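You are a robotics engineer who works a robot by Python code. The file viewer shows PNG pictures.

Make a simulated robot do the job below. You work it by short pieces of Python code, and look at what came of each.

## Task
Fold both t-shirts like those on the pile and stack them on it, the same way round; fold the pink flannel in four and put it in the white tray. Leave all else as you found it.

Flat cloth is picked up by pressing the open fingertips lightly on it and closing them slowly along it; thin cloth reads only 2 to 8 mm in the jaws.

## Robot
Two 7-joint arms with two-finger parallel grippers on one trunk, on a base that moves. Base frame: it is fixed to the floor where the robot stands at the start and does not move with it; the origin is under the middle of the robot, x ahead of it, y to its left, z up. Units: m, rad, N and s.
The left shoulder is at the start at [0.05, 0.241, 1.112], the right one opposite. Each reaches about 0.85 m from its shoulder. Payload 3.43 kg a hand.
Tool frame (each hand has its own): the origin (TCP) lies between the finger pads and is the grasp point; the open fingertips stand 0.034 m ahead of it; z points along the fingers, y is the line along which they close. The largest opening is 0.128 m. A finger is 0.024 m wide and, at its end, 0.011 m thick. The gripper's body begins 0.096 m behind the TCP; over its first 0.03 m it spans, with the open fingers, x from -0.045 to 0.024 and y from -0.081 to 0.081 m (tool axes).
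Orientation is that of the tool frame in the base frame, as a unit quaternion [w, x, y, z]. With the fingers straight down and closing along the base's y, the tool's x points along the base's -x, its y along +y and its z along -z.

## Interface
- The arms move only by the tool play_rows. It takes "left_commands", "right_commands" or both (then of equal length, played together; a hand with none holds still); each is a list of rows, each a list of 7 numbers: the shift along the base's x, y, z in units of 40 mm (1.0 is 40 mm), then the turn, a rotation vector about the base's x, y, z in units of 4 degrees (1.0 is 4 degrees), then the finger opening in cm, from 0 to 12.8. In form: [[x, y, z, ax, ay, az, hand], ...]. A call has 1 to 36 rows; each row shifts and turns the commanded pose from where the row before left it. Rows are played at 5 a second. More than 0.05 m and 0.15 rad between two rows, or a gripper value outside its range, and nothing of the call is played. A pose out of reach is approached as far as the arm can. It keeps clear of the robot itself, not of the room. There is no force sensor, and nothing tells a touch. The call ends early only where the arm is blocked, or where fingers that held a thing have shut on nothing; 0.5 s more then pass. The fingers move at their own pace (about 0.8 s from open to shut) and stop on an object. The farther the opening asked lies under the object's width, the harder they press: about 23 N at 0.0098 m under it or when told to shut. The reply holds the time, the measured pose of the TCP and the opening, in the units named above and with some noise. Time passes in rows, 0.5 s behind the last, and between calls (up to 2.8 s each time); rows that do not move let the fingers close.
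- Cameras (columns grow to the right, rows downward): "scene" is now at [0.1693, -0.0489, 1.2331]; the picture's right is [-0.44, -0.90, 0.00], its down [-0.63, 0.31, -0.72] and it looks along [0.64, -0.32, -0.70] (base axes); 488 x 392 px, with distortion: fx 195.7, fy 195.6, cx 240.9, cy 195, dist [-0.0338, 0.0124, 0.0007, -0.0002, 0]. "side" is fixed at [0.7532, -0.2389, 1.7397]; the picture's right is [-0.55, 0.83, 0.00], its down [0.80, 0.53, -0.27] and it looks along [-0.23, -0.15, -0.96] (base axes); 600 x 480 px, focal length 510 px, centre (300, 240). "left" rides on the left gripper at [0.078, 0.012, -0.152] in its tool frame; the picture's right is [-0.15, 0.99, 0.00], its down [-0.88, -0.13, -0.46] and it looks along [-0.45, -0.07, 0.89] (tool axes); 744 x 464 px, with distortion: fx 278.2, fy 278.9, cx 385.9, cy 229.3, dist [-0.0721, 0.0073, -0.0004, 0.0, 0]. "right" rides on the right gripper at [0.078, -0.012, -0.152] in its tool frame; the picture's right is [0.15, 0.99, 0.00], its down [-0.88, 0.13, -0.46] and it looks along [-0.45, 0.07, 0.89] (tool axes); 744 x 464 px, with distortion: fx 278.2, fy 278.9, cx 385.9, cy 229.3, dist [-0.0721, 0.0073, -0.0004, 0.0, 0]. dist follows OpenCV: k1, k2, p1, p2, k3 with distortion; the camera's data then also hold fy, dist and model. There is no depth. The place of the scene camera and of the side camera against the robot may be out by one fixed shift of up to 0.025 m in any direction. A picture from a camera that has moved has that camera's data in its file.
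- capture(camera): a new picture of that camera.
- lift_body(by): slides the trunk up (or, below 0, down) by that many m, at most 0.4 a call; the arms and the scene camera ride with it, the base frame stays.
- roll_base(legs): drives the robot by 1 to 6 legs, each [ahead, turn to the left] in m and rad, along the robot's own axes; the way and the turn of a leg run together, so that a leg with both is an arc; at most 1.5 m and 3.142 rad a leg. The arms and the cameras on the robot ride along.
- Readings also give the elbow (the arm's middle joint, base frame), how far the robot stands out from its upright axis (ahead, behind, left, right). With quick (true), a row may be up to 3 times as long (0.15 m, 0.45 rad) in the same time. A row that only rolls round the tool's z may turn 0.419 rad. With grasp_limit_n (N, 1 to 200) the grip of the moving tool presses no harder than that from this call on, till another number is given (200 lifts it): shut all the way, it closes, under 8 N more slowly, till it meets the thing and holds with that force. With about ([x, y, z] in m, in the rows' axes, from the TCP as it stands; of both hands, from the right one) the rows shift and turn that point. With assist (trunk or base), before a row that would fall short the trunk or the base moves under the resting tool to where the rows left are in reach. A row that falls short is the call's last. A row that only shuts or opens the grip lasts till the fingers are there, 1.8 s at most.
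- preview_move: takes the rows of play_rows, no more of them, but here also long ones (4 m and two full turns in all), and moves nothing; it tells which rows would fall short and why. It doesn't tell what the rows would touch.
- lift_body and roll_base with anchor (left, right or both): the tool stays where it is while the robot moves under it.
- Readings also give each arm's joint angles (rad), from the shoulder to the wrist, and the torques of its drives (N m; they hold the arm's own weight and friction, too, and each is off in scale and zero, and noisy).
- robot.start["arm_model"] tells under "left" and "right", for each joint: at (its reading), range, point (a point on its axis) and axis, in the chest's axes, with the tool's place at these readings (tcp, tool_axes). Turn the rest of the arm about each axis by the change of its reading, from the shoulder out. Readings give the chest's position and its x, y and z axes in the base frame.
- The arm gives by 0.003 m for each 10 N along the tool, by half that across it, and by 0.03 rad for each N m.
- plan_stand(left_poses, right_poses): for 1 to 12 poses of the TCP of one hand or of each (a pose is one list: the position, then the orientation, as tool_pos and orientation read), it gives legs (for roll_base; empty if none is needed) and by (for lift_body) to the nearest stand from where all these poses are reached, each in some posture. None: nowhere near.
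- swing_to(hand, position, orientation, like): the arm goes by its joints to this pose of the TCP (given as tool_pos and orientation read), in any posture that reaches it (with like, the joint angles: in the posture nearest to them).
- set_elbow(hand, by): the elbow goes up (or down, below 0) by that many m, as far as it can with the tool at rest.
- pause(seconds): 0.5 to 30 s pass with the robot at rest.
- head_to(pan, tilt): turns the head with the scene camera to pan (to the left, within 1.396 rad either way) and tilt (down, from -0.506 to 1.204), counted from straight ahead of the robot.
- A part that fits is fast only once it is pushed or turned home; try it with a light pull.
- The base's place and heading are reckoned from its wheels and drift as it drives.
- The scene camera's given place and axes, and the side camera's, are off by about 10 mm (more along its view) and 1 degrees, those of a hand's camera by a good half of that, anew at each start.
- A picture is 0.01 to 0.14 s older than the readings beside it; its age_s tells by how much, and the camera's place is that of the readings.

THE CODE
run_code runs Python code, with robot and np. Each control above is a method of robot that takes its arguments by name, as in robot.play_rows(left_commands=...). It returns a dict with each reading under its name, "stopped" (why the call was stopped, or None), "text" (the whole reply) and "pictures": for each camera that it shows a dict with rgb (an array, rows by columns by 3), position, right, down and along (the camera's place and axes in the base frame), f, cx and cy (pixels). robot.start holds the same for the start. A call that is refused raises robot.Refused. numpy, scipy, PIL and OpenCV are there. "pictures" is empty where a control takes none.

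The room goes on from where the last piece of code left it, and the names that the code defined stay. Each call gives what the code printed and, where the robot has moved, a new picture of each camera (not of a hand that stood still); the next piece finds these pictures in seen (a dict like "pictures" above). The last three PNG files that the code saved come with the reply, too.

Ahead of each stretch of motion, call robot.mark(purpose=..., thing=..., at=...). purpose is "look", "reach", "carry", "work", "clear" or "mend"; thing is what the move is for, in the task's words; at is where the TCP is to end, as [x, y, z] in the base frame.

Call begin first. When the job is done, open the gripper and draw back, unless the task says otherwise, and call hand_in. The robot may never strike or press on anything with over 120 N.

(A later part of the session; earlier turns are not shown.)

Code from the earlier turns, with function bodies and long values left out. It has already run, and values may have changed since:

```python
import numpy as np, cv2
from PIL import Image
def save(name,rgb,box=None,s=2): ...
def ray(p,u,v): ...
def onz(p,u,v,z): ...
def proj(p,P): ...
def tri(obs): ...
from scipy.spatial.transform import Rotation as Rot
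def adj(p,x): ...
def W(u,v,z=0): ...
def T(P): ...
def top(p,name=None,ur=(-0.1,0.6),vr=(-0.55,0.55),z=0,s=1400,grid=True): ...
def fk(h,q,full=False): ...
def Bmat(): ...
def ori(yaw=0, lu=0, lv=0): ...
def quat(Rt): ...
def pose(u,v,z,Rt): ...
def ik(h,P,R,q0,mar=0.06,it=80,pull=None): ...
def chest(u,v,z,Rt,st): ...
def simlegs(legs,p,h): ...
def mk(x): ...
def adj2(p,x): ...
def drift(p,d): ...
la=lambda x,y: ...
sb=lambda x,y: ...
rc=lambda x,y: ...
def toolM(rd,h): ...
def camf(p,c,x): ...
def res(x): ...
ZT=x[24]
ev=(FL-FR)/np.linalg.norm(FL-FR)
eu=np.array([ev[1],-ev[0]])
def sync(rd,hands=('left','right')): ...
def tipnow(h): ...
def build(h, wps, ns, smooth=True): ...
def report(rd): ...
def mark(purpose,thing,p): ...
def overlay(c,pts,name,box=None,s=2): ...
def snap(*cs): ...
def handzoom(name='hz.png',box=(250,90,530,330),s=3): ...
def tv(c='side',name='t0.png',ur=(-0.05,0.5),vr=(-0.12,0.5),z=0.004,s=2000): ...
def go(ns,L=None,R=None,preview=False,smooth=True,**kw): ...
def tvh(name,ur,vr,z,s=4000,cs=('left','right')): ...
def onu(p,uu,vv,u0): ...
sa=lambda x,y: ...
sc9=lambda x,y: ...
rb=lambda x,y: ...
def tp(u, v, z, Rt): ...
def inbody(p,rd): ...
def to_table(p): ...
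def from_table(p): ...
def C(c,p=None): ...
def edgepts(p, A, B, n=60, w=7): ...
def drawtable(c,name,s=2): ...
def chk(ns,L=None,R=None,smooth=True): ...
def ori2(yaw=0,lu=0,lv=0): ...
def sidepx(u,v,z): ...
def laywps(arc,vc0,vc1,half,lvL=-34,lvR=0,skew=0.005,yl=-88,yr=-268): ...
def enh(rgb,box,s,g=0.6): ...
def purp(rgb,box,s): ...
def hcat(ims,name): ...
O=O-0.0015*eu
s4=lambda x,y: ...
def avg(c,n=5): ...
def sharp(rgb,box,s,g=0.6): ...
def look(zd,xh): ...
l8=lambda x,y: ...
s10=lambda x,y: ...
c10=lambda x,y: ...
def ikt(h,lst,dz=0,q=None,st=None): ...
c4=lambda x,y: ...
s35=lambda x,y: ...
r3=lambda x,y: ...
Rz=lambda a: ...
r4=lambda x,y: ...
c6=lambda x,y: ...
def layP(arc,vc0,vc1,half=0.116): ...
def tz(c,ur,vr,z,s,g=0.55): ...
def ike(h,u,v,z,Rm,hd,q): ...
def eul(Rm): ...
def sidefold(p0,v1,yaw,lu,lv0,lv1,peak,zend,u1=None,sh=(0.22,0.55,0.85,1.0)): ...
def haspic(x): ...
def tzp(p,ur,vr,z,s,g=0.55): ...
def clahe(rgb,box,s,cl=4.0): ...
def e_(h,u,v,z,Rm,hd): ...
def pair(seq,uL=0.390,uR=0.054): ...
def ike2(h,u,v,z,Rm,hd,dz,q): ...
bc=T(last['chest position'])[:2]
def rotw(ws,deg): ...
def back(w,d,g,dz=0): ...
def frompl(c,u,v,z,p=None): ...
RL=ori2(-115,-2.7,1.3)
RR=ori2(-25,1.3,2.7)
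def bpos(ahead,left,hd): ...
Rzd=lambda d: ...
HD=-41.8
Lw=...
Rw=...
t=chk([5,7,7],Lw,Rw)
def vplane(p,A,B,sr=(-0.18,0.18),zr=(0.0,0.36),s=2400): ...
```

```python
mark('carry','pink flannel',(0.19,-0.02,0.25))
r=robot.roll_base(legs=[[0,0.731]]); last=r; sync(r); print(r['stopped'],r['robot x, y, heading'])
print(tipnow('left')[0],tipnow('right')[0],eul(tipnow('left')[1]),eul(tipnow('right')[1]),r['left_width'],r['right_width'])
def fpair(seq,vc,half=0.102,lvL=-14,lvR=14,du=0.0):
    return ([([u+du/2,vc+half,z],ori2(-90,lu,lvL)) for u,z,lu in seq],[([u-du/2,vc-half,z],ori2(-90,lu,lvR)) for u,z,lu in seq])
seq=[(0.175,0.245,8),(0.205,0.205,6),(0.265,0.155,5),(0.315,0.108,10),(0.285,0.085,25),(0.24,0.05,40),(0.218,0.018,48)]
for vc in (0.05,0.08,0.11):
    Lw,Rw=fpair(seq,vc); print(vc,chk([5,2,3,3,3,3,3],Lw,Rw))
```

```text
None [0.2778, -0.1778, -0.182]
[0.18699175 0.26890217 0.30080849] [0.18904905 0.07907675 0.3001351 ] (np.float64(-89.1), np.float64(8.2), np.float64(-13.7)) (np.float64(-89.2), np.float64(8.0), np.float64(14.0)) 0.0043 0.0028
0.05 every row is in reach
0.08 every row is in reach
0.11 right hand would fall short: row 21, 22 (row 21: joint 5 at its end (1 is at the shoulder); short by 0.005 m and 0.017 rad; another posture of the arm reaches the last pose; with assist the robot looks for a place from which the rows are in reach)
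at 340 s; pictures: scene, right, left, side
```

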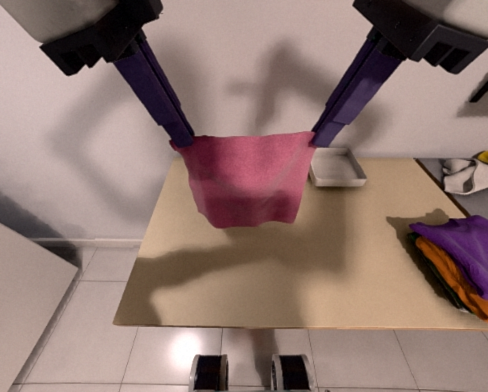

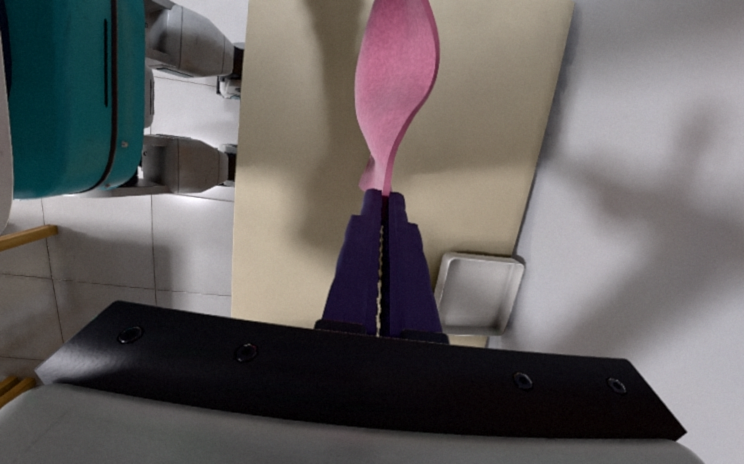

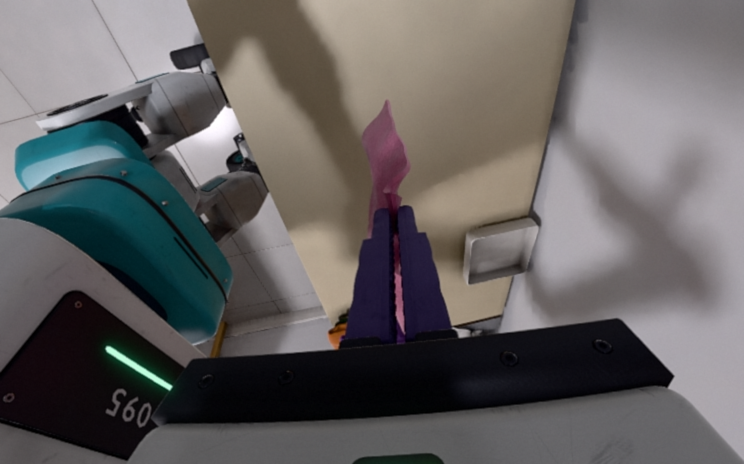

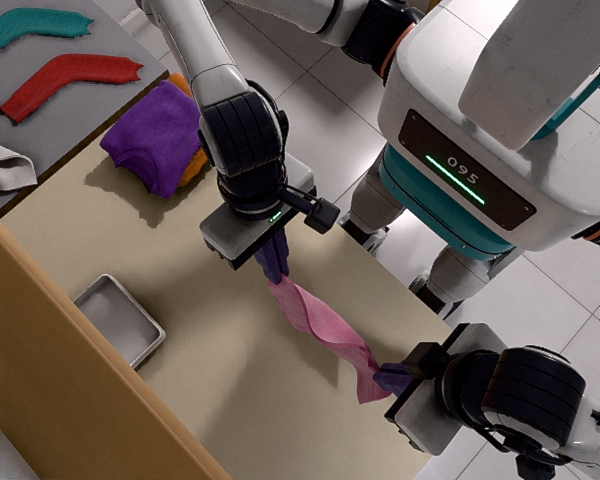

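```python
Lw=[([0.155,0.225,0.275],ori2(-90,6,-14)),([0.135,0.174,0.235],ori2(-90,4,-14))]
Rw=[([0.155,0.025,0.275],ori2(-90,6,14)),([0.135,-0.032,0.235],ori2(-90,4,14))]
r=go([4,4],Lw,Rw)
avg('scene',6);avg('left',4);avg('right',4);avg('side',4)
hcat([vplane(C('scene'),tipnow('left')[0],tipnow('right')[0],zr=(0,0.28)),sharp(seen['left']['rgb'],(340,60,440,260),3.4),sharp(seen['right']['rgb'],(330,0,460,240),2.8)],'a.png')
```

```text
left tip [0.1348 0.174  0.2353] err [-0.4 -0.   0.3] rot 0.3 w 0.0043 q [ 1.76  0.44 -1.22  1.97  1.83 -1.65  0.01] tq [ 7.5  1.3  4.7 -1.7  0.   0.2  0. ] elb [0.1  0.52 0.4 ]
right tip [ 0.1349 -0.032   0.2347] err [-0.2  0.  -0.3] rot 0.1 w 0.0028 q [ 2.2   1.11 -1.71  2.14 -1.04  1.52 -0.49] tq [ 6.9 -4.1  4.2 -3.1 -0.1 -0.2 -0.1] elb [-0.04 -0.35  0.43]
t 342.0 stopped None
at 344 s; pictures: scene, right, left, side, a.png
```

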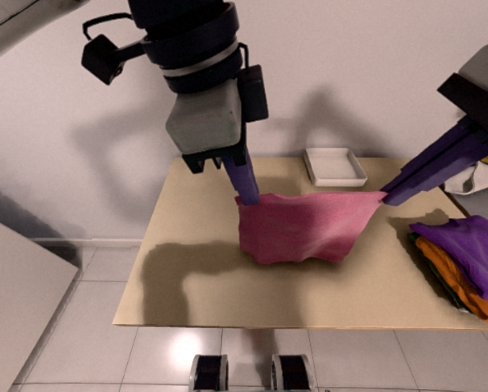

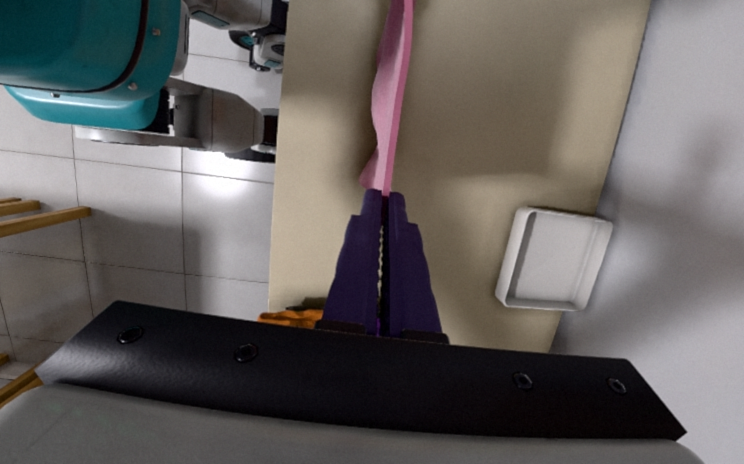

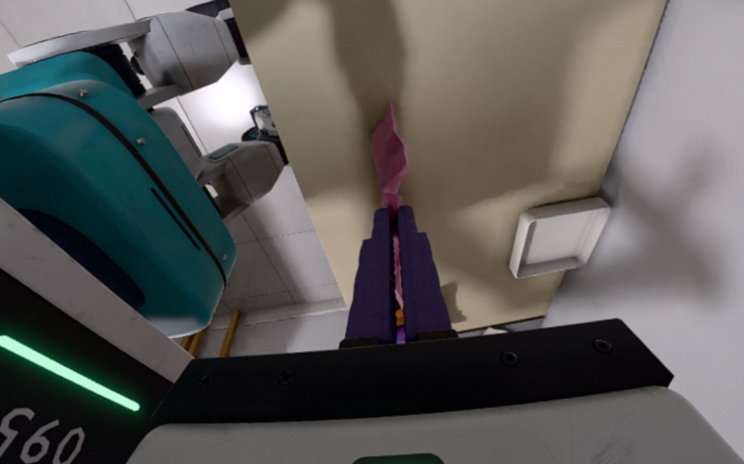

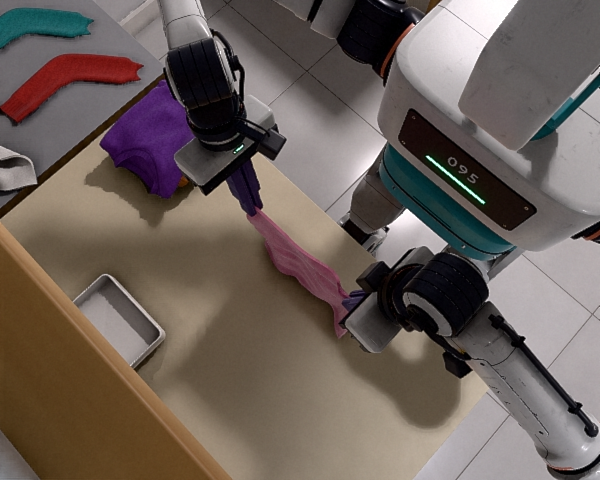

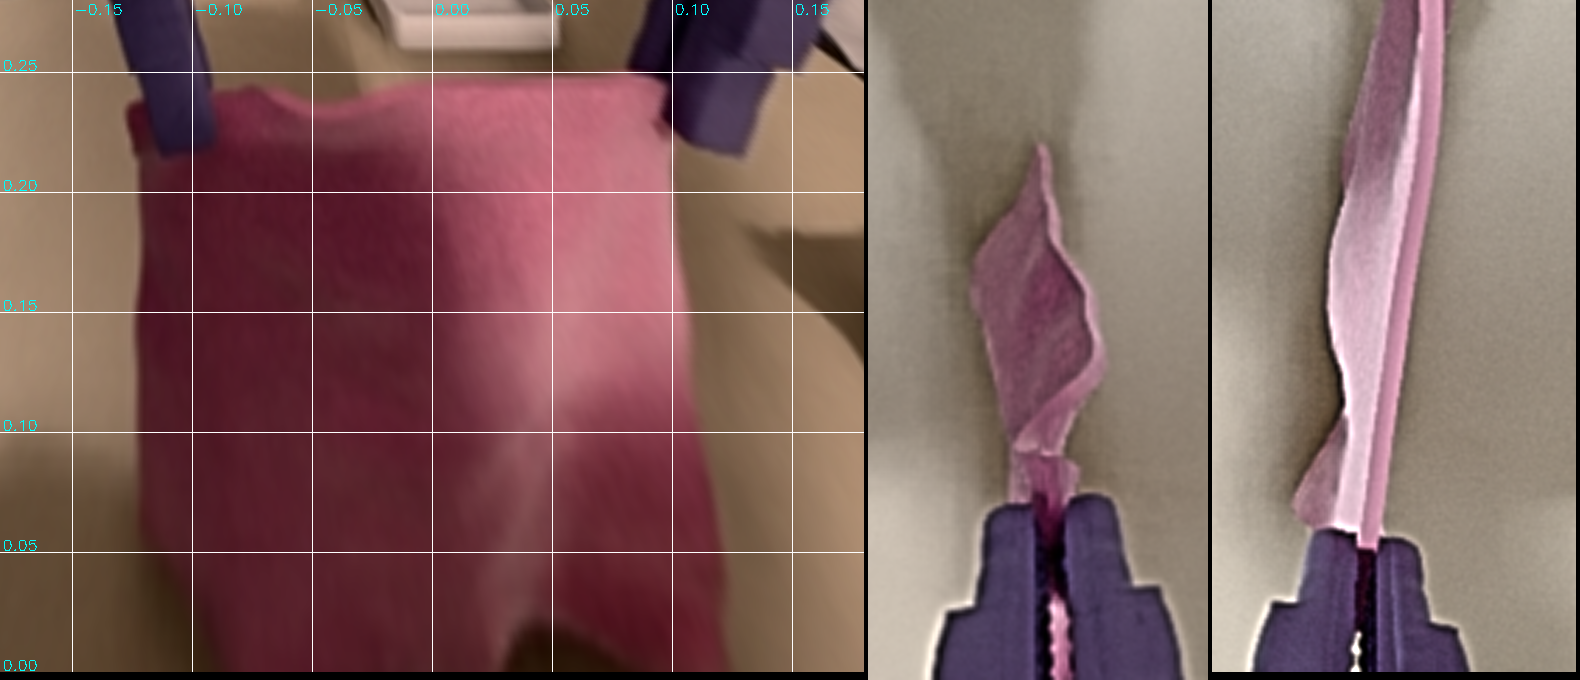

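```python
seq=[(0.170,0.205,3),(0.215,0.176,2),(0.27,0.140,2),(0.322,0.095,6)]
Lw,Rw=fpair(seq,0.071,0.1025)
mark('work','pink flannel',(0.322,-0.03,0.095))
r=go([3,3,3,4],Lw,Rw)
snap('left','right','side','scene')
hcat([tz('side',(0.12,0.4),(-0.1,0.24),0.005,1500),tz('right',(0.12,0.4),(-0.1,0.24),0.005,1500),tz('left',(0.12,0.4),(-0.1,0.24),0.005,1500)],'a.png')
```

```text
left tip [0.3222 0.1737 0.0952] err [0.2 0.3 0.2] rot 0.2 w 0.0043 q [ 1.52  0.32 -1.44  1.37  1.54 -1.42 -0.56] tq [10.8  1.   5.3  0.6 -0.2  0.3  0.1] elb [0.12 0.48 0.32]
right tip [ 0.3224 -0.0315  0.0951] err [0.4 0.  0.1] rot 0.2 w 0.0028 q [ 1.8   0.79 -1.85  1.55 -1.29  1.23 -0.87] tq [13.1 -1.   5.7 -1.1 -0.1 -0.4 -0.1] elb [ 0.06 -0.28  0.38]
t 346.9 stopped None
at 347 s; pictures: scene, right, left, side, a.png
```

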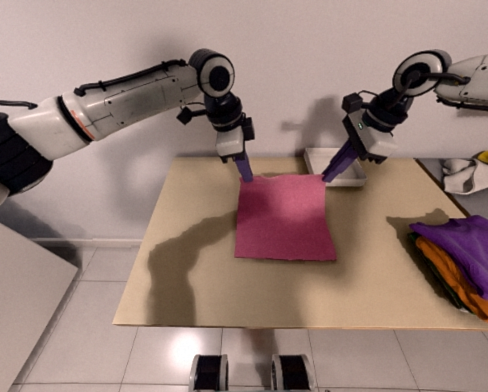

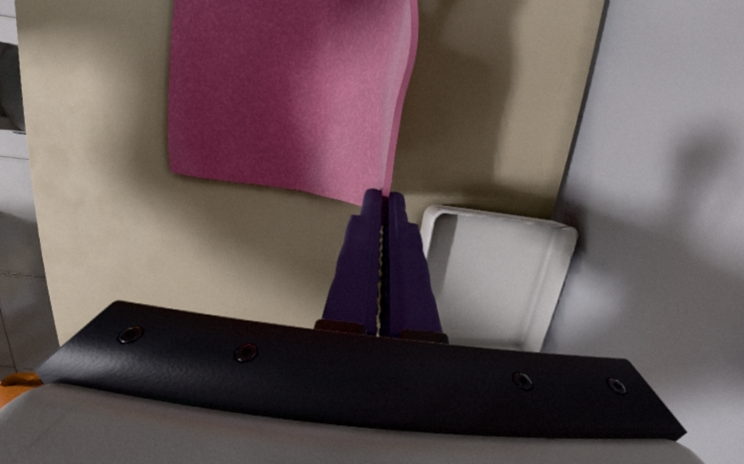

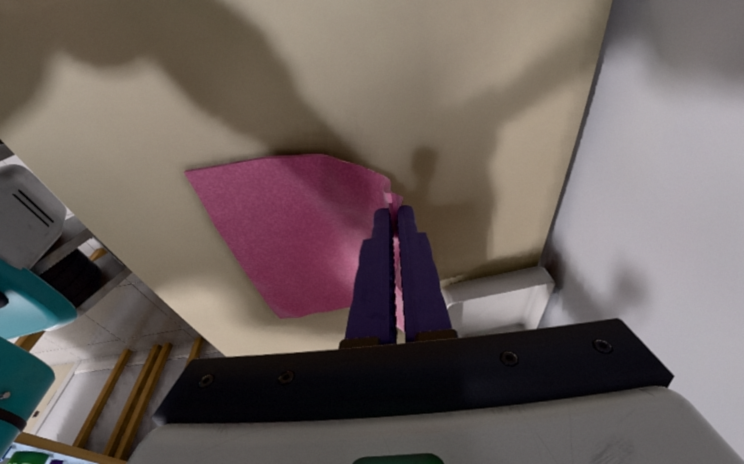

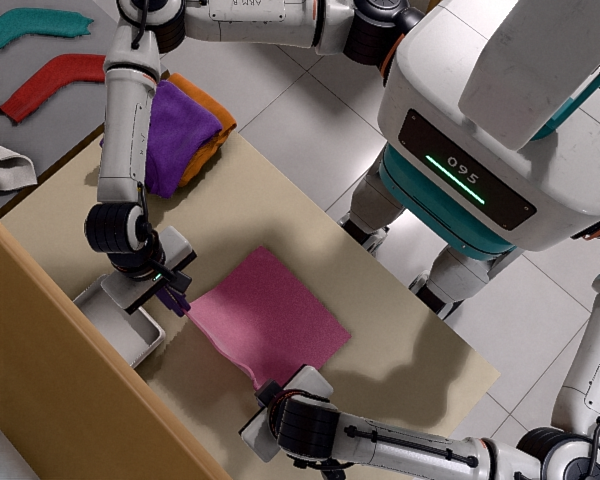

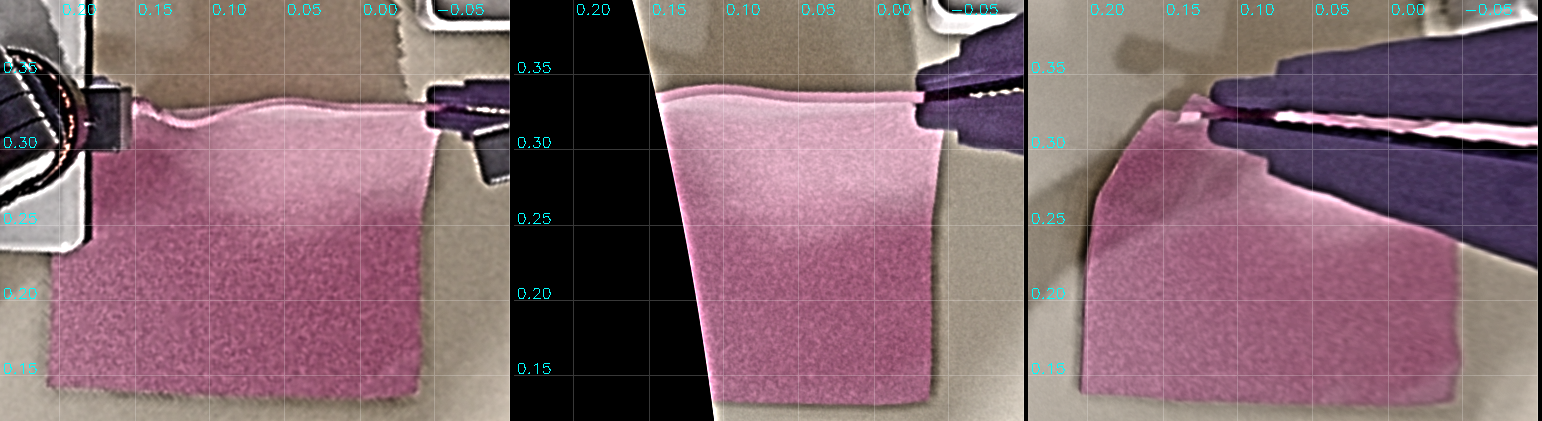

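```python
def f2(le):
    seq=[(0.285,0.105,le*0.35),(0.235,0.092,le*0.6),(0.188,0.058,le*0.85),(0.157,0.019,le)]
    Lw,Rw=fpair(seq,0.0725,0.1025,-10,10,du=0.005); return Lw,Rw
for le in (40,34,28,22,16):
    Lw,Rw=f2(le)
    Lw+=[([0.152,0.177,0.022],None,0.022),([0.115,0.183,0.035],ori2(-90,le-10,-10),0.03),([0.12,0.24,0.10],ori2(-90,5,-10),0.03)]
    Rw+=[([0.147,-0.032,0.022],None,0.022),([0.11,-0.038,0.035],ori2(-90,le-10,10),0.03),([0.13,-0.02,0.09],ori2(-80,8,8),0.03)]
    print(le,chk([3,3,3,3,3,3,4],Lw,Rw))
```

```text
40 right hand would fall short: row 9, 10, 11, 12, 14, 17 (row 9: joint 4 at its end (1 is at the shoulder); short by 0.014 m and 0.035 rad; another posture of the arm reaches the last pose; with assist the robot looks for a place from which the rows are in reach
34 right hand would fall short: row 10, 11, 12, 14, 17 (row 10: joint 4 at its end (1 is at the shoulder); short by 0.016 m and 0.017 rad; another posture of the arm reaches the last pose; with assist the robot looks for a place from which the rows are in reach)
28 right hand would fall short: row 11, 12, 14, 17 (row 11: joint 4 at its end (1 is at the shoulder); short by 0.008 m and 0.017 rad; another posture of the arm reaches the last pose; with assist the robot looks for a place from which the rows are in reach)
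22 right hand would fall short: row 17 (row 17: joint 4 at its end (1 is at the shoulder); short by 0.01 m and 0.017 rad; another posture of the arm reaches the last pose; with assist the robot looks for a place from which the rows are in reach)
16 every row is in reach
at 347 s; pictures: scene, side
```

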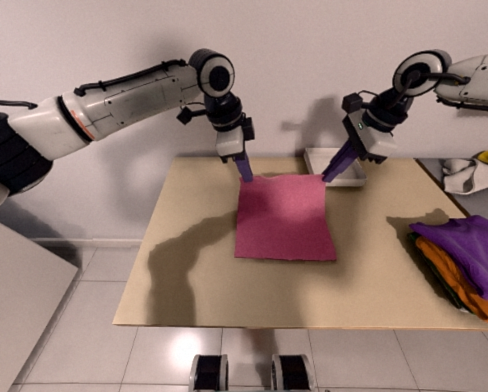

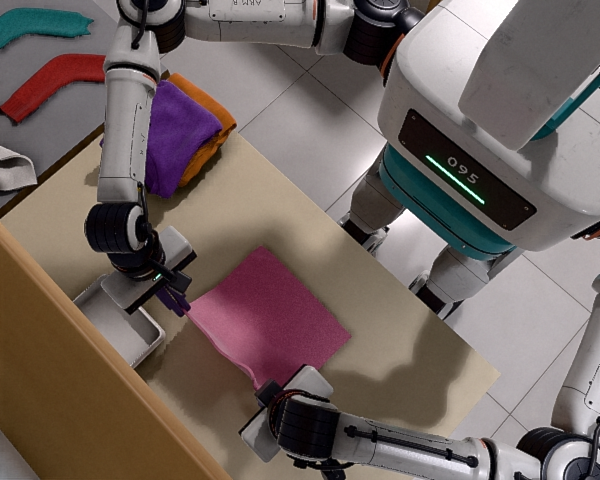

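```python
le=22
seq=[(0.285,0.105,le*0.4),(0.235,0.092,le*0.65),(0.190,0.058,le*0.88),(0.161,0.019,le)]
Lw,Rw=fpair(seq,0.0725,0.1025,-10,10,du=0.005)
mark('work','pink flannel',(0.158,-0.03,0.019))
r=go([3,3,3,4],Lw,Rw)
snap('left','right','side','scene')
hcat([tz('side',(0.09,0.3),(-0.08,0.24),0.008,1600),tz('right',(0.09,0.3),(-0.08,0.24),0.008,1600),tz('left',(0.09,0.3),(-0.08,0.24),0.008,1600)],'a.png')
```

```text
left tip [0.1626 0.1744 0.0194] err [-0.8 -0.7  0.5] rot 0.2 w 0.0043 q [ 1.42  0.43 -1.69  2.22  0.94 -1.43  0.23] tq [ 7.4  0.7  4.6  1.9 -0.3 -0.2  0. ] elb [0.11 0.52 0.29]
right tip [ 0.1582 -0.0298  0.0193] err [-0.2  0.   0.4] rot 0.3 w 0.0028 q [ 1.75  1.15 -2.08  2.48 -2.18  1.06 -0.1 ] tq [ 6.8 -2.1  4.   0.5 -0.6 -0.1 -0. ] elb [-0.02 -0.35  0.35]
t 350.0 stopped None
at 350 s; pictures: scene, right, left, side, a.png
```

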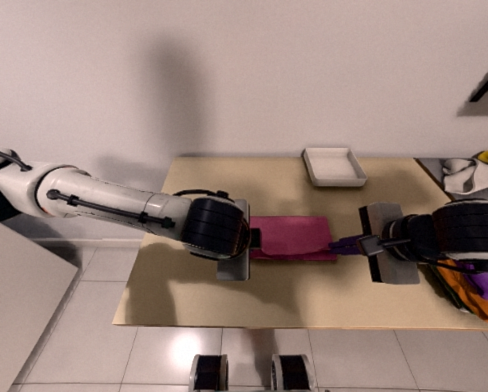

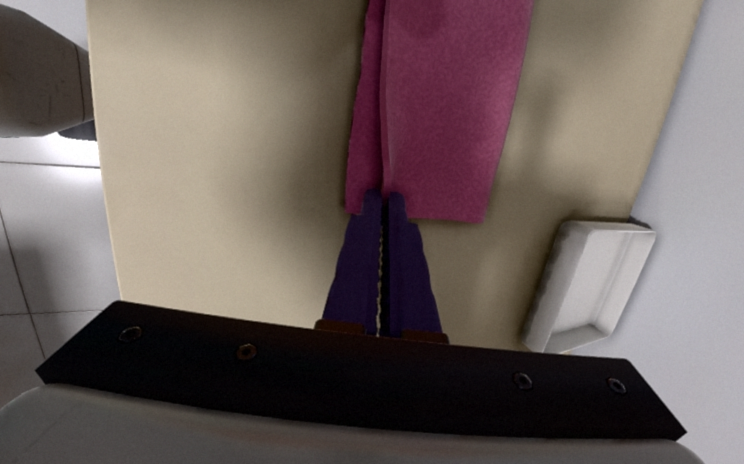

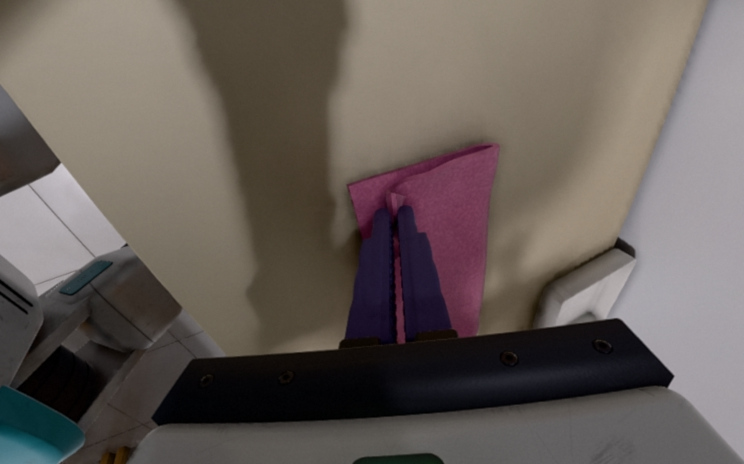

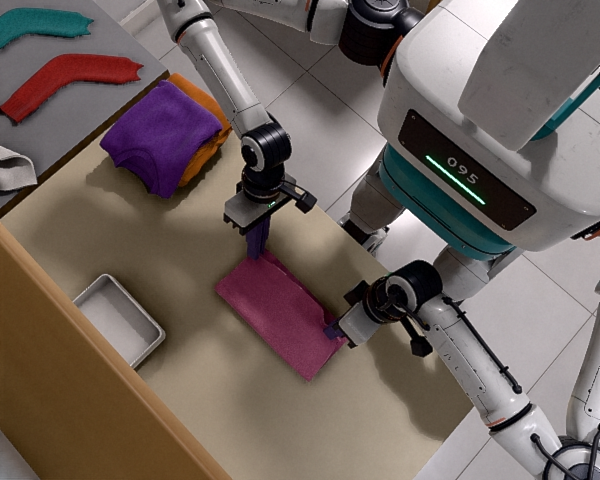

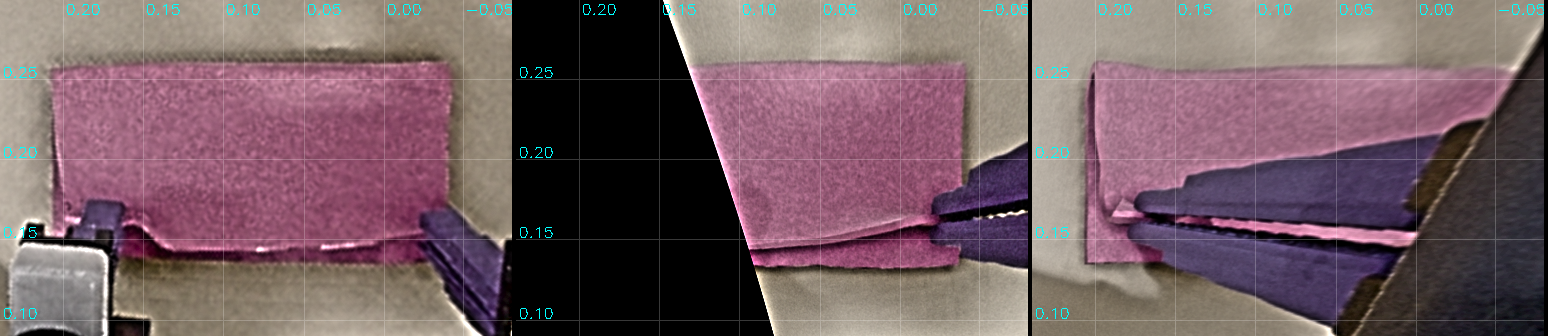

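```python
Lw=[([0.160,0.177,0.021],ori2(-90,18,-10),0.028),([0.135,0.181,0.017],ori2(-90,8,-10),0.03),([0.108,0.185,0.018],ori2(-90,2,-10),0.03),([0.12,0.25,0.10],ori2(-90,0,-10),0.03)]
Rw=[([0.155,-0.031,0.021],ori2(-90,18,10),0.028),([0.130,-0.032,0.017],ori2(-90,8,9),0.03),([0.104,-0.033,0.019],ori2(-90,2,8),0.03),([0.13,-0.01,0.09],ori2(-70,2,6),0.034)]
t=chk([3,3,3,5],Lw,Rw); print(t)
if 'every' in t:
    mark('clear','pink flannel',(0.13,-0.01,0.09))
    r=go([3,3,3,5],Lw,Rw)
    for c in ['side','left','right']: avg(c,4)
    hcat([tz('side',(0.09,0.3),(-0.08,0.24),0.008,1600),tz('right',(0.09,0.3),(-0.08,0.24),0.008,1600),tz('left',(0.09,0.3),(-0.08,0.24),0.008,1600)],'a.png')
```

```text
every row is in reach
left tip [0.1192 0.2494 0.1006] err [-0.8 -0.6  0.6] rot 0.1 w 0.0282 q [ 1.55  0.71 -1.44  2.19  1.65 -1.5  -0.1 ] tq [ 7.5  0.4  4.7 -0.7 -0.1 -0.1  0.2] elb [0.07 0.59 0.33]
right tip [ 0.1306 -0.0094  0.0904] err [0.6 0.6 0.4] rot 0.3 w 0.0341 q [ 1.98  0.94 -1.94  2.27 -1.41  1.29 -0.64] tq [ 8.  -2.6  4.8 -1.6  0.  -0.  -0.1] elb [ 0.02 -0.32  0.41]
t 353.4 stopped None
at 353 s; pictures: scene, right, left, side, a.png
```

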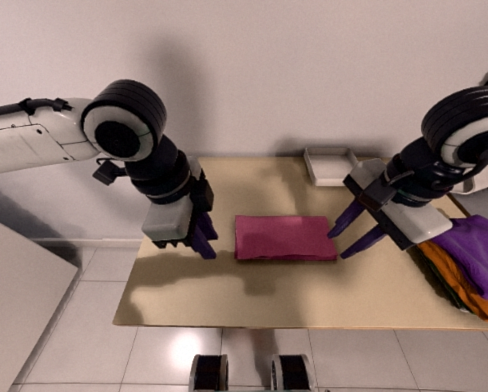

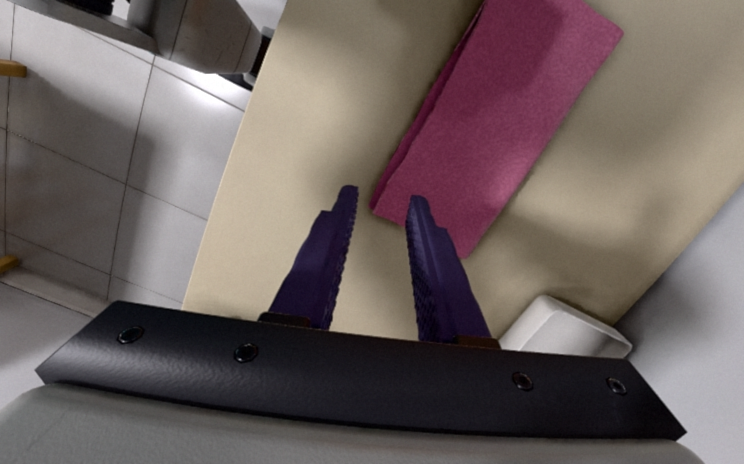

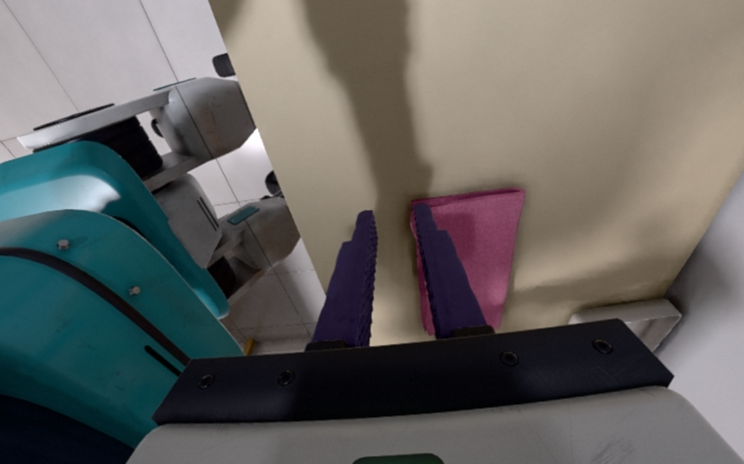

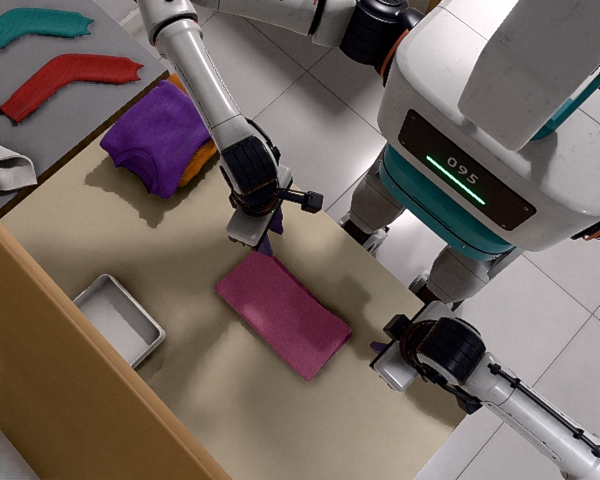

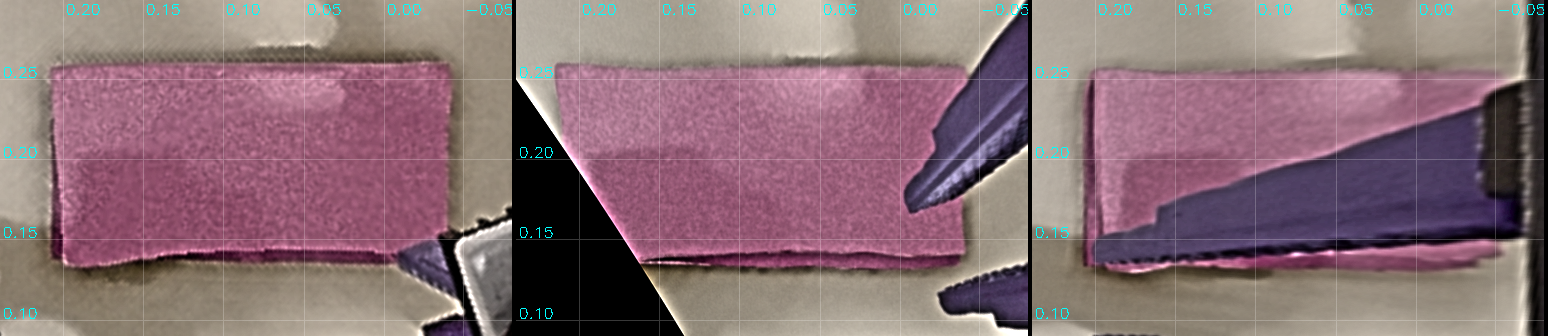

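```python
avg('scene',6)
hcat([tz('side',(0.34,0.56),(-0.25,0.0),0.03,2400),tz('side',(0.34,0.56),(-0.25,0.0),0.005,2400)],'a.png')
hcat([tzp(C('scene',robot.start['pictures']['scene']),(0.34,0.56),(-0.25,0.0),0.03,2400),tz('scene',(0.34,0.56),(-0.25,0.0),0.03,2400)],'b.png')
for k in ('L0','R0','Lc','Rc','P1','P2'):
    x=globals()[k]; print(k,list(x.keys())[:6])
```

```text
L0 ['position', 'right', 'down', 'along', 'f', 'cx']
R0 ['position', 'right', 'down', 'along', 'f', 'cx']
Lc ['position', 'right', 'down', 'along', 'f', 'cx']
Rc ['position', 'right', 'down', 'along', 'f', 'cx']
P1 ['scene', 'right', 'left', 'side']
P2 ['scene', 'right', 'left', 'side']
at 353 s; pictures: a.png, b.png
```

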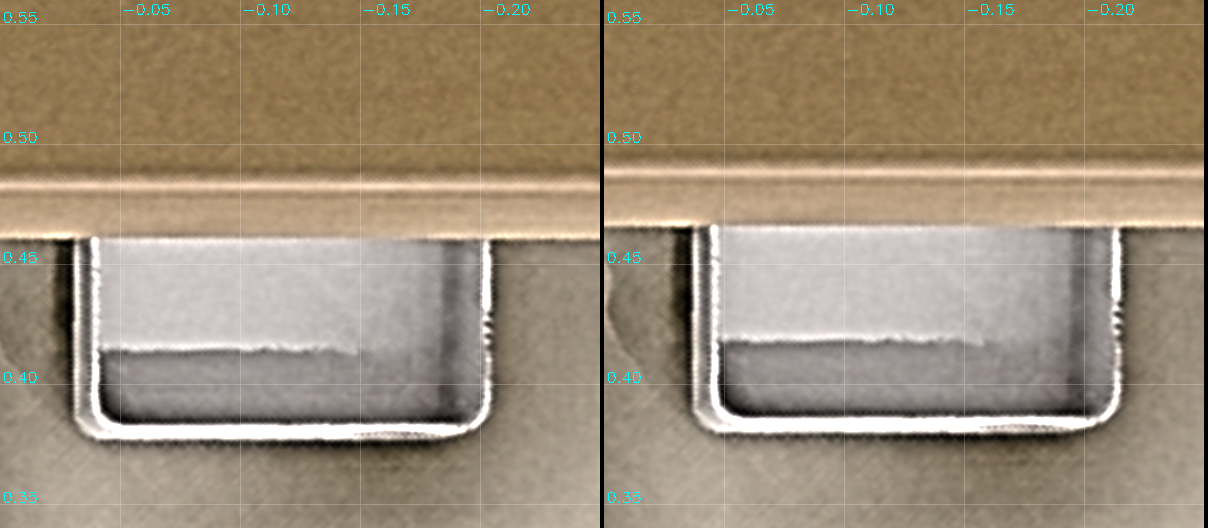

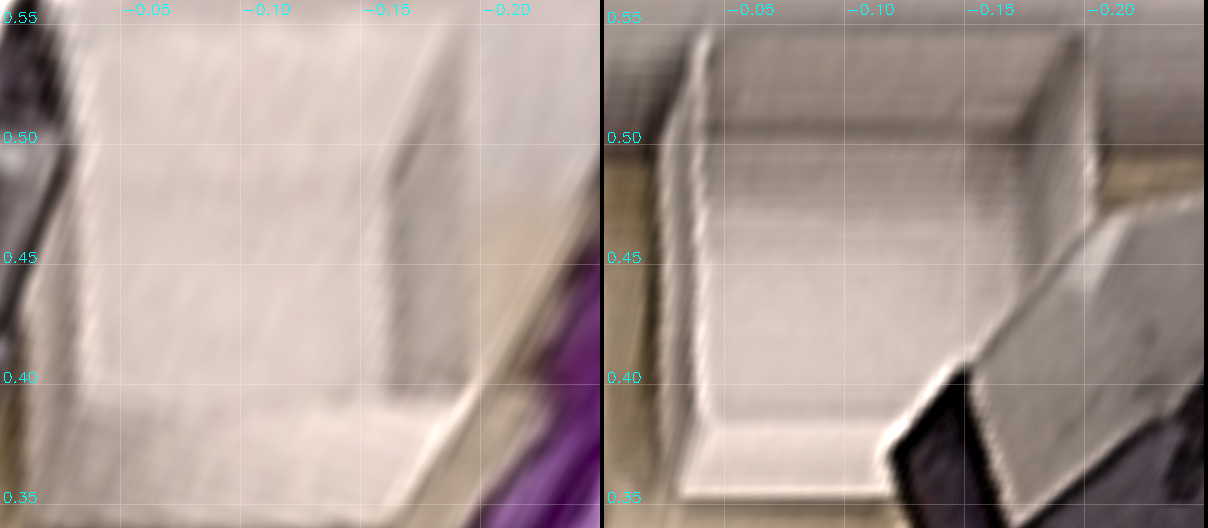

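```python
Rw=[([0.17,0.045,0.075],ori2(-32,1,3),0.042),([0.197,0.082,0.04],ori2(0,0,0),0.046)]
Lw=[([0.13,0.31,0.14],None,0.04),([0.14,0.35,0.17],None,0.05)]
t=chk([5,5],Lw,Rw); print(t)
if 'every' in t:
    mark('reach','pink flannel',(0.197,0.082,0.005))
    r=go([5,5],Lw,Rw)
    for c in ['side','right']: avg(c,4)
    Image.fromarray(tz('right',(0.1,0.3),(-0.08,0.24),0.009,3500)).save('a.png')
```

```text
every row is in reach
left tip [0.1393 0.35   0.1703] err [-0.8 -0.   0.3] rot 0.3 w 0.0484 q [ 1.64  0.99 -1.29  2.13  1.86 -1.67 -0.4 ] tq [ 7.2  0.6  4.9 -1.4  0.1 -0.   0.1] elb [0.01 0.65 0.35]
right tip [0.1971 0.0819 0.0399] err [ 0.  -0.  -0.1] rot 0.2 w 0.045 q [ 1.78  0.46 -1.9   1.84 -1.44  1.3  -1.79] tq [12.4  0.   5.2 -0.9 -0.2 -0.1 -0. ] elb [ 0.12 -0.2   0.39]
t 355.8 stopped None
at 356 s; pictures: scene, right, left, side, a.png
```

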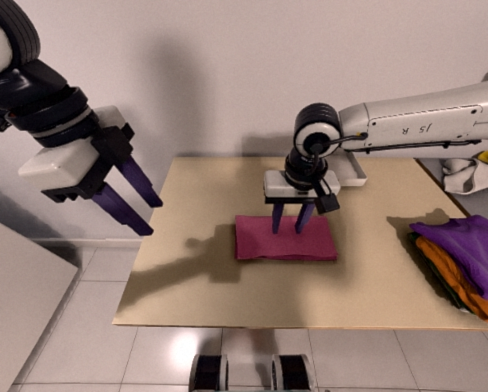

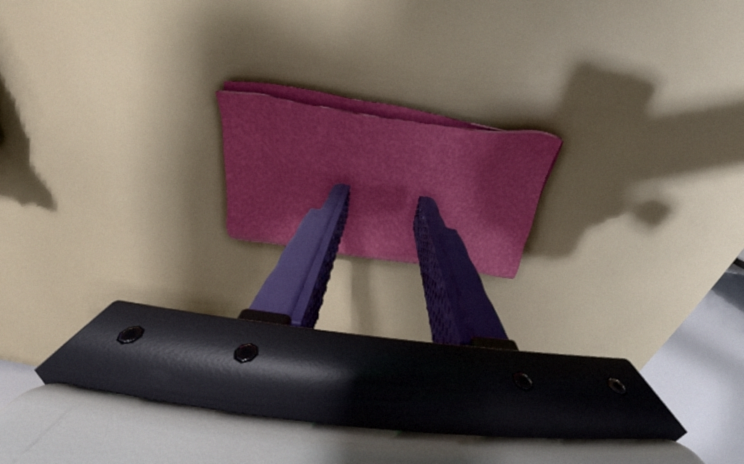

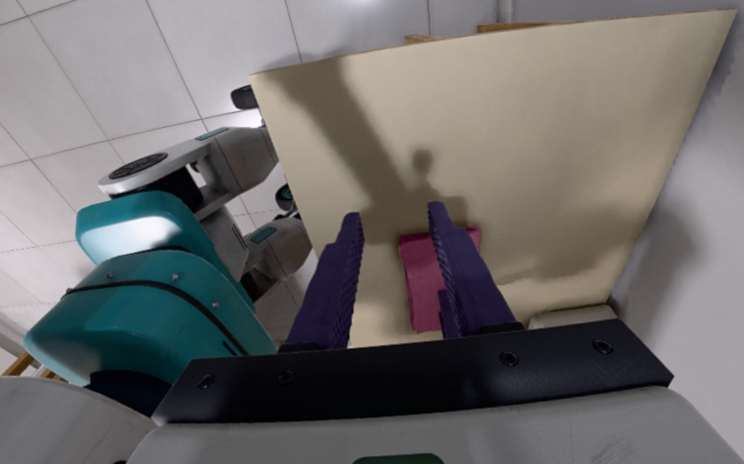

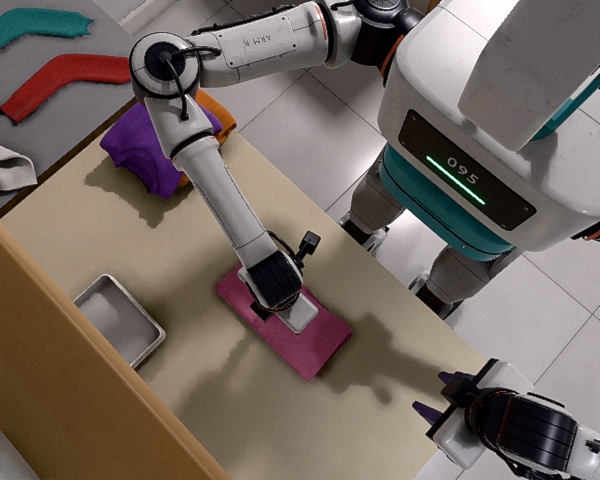

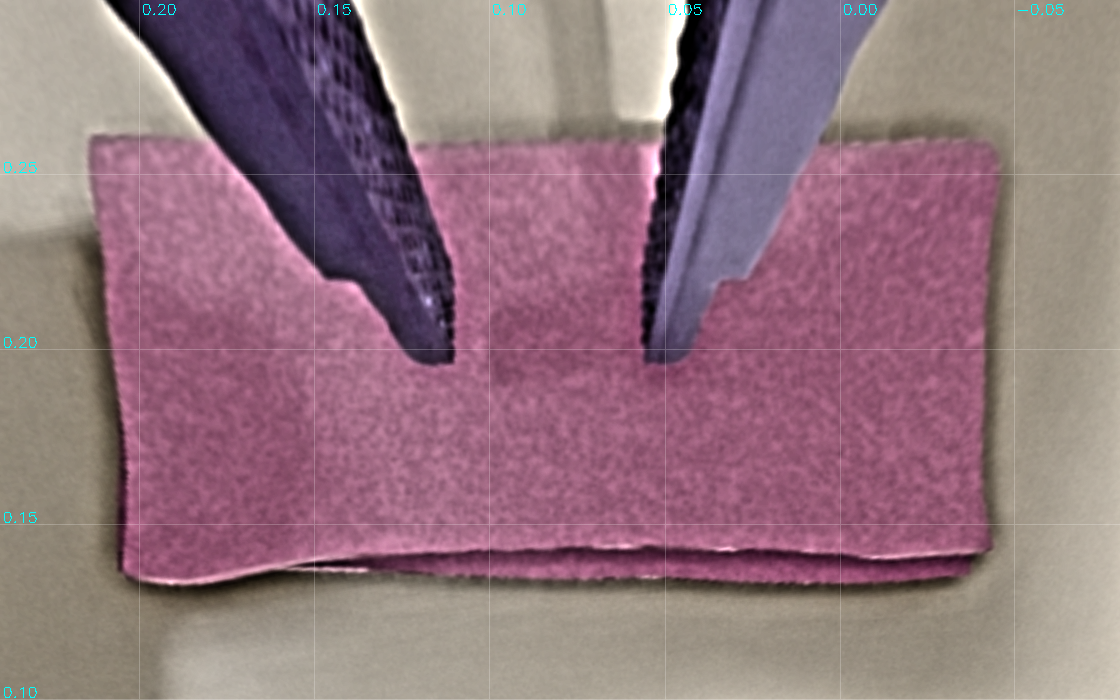

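```python
Rw=[([0.198,0.083,0.018],None,0.046),([0.198,0.083,0.0062],None,0.046),([0.198,0.083,0.0058],None,0.013),([0.198,0.083,0.007],None,0.0)]
r=go([3,3,9,3],None,Rw,smooth=False)
avg('right',3);avg('scene',4)
hcat([sharp(seen['right']['rgb'],(220,60,560,300),3),sharp(seen['scene']['rgb'],(225,195,345,275),6)],'a.png')
```

```text
left tip [0.1389 0.35   0.1703] err [-1.2 -0.   0.3] rot 0.2 w 0.0484 q [ 1.64  0.99 -1.29  2.13  1.86 -1.67 -0.4 ] tq [ 6.6  0.8  4.5 -1.   0.1 -0.1  0.1] elb [0.01 0.65 0.35]
right tip [0.1988 0.084  0.0107] err [0.6 0.9 3.7] rot 0.4 w 0.0096 q [ 1.73  0.44 -1.93  1.83 -1.51  1.25 -1.78] tq [ 9.5 -0.8  3.8 -0.8  0.   0.2 -0.1] elb [ 0.12 -0.19  0.37]
t 360.6 stopped None
at 361 s; pictures: scene, right, side, a.png
```

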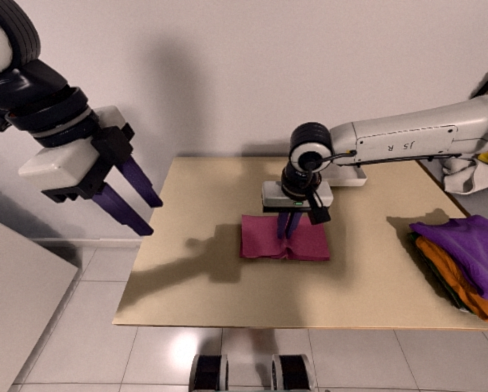

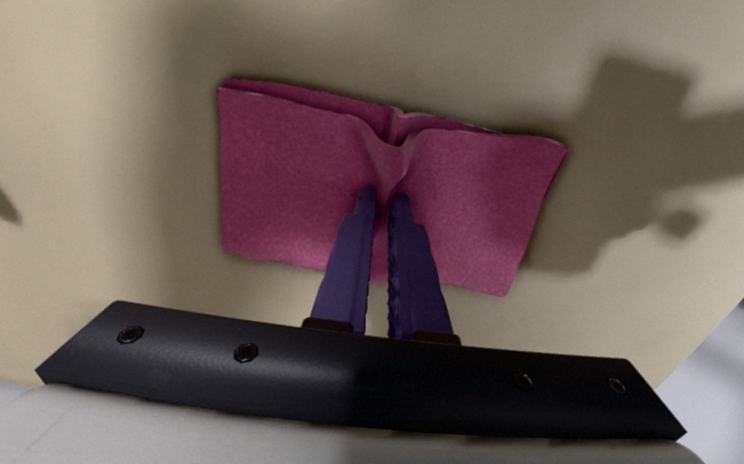

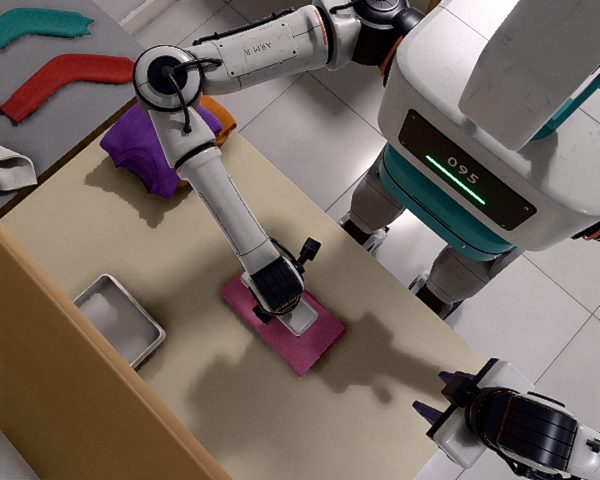

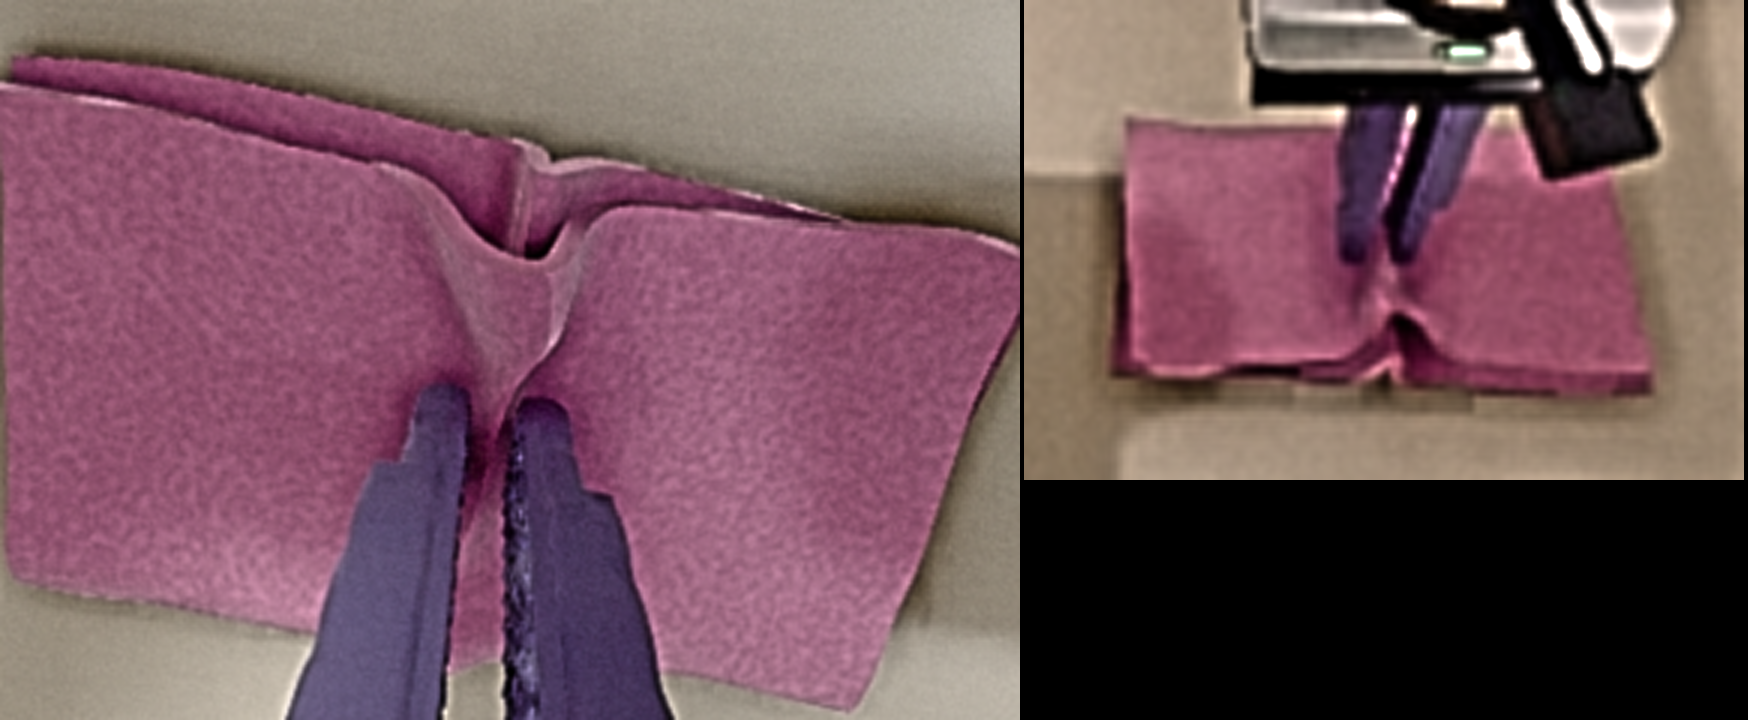

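```python
Rw=[([0.199,0.083,0.06],None),([0.215,0.07,0.135],ori2(-8,2,0)),([0.33,-0.03,0.17],ori2(-50,12,0)),([0.44,-0.118,0.165],ori2(-90,22,0))]
t=chk([4,4,7,7],None,Rw); print(t)
if 'every' in t:
    mark('work','pink flannel',(0.215,0.07,0.135))
    r=go([4,4],None,Rw[:2])
    snap('right','scene')
    hcat([sharp(seen['right']['rgb'],(220,40,560,300),3),sharp(seen['scene']['rgb'],(225,165,345,275),6)],'a.png')
```

```text
every row is in reach
left tip [0.1392 0.3499 0.1701] err [-0.9 -0.1  0.1] rot 0.2 w 0.0484 q [ 1.64  0.99 -1.29  2.13  1.86 -1.67 -0.4 ] tq [ 6.9  0.6  4.4 -0.8  0.1  0.   0.1] elb [0.01 0.65 0.35]
right tip [0.2149 0.0706 0.1358] err [-0.1  0.5  0.8] rot 0.1 w 0.0093 q [ 1.94  0.5  -1.79  1.81 -1.3   1.45 -1.73] tq [12.3 -0.   5.4 -2.3 -0.1  0.   0. ] elb [ 0.1  -0.21  0.43]
t 362.6 stopped None
at 364 s; pictures: scene, right, side, a.png
```

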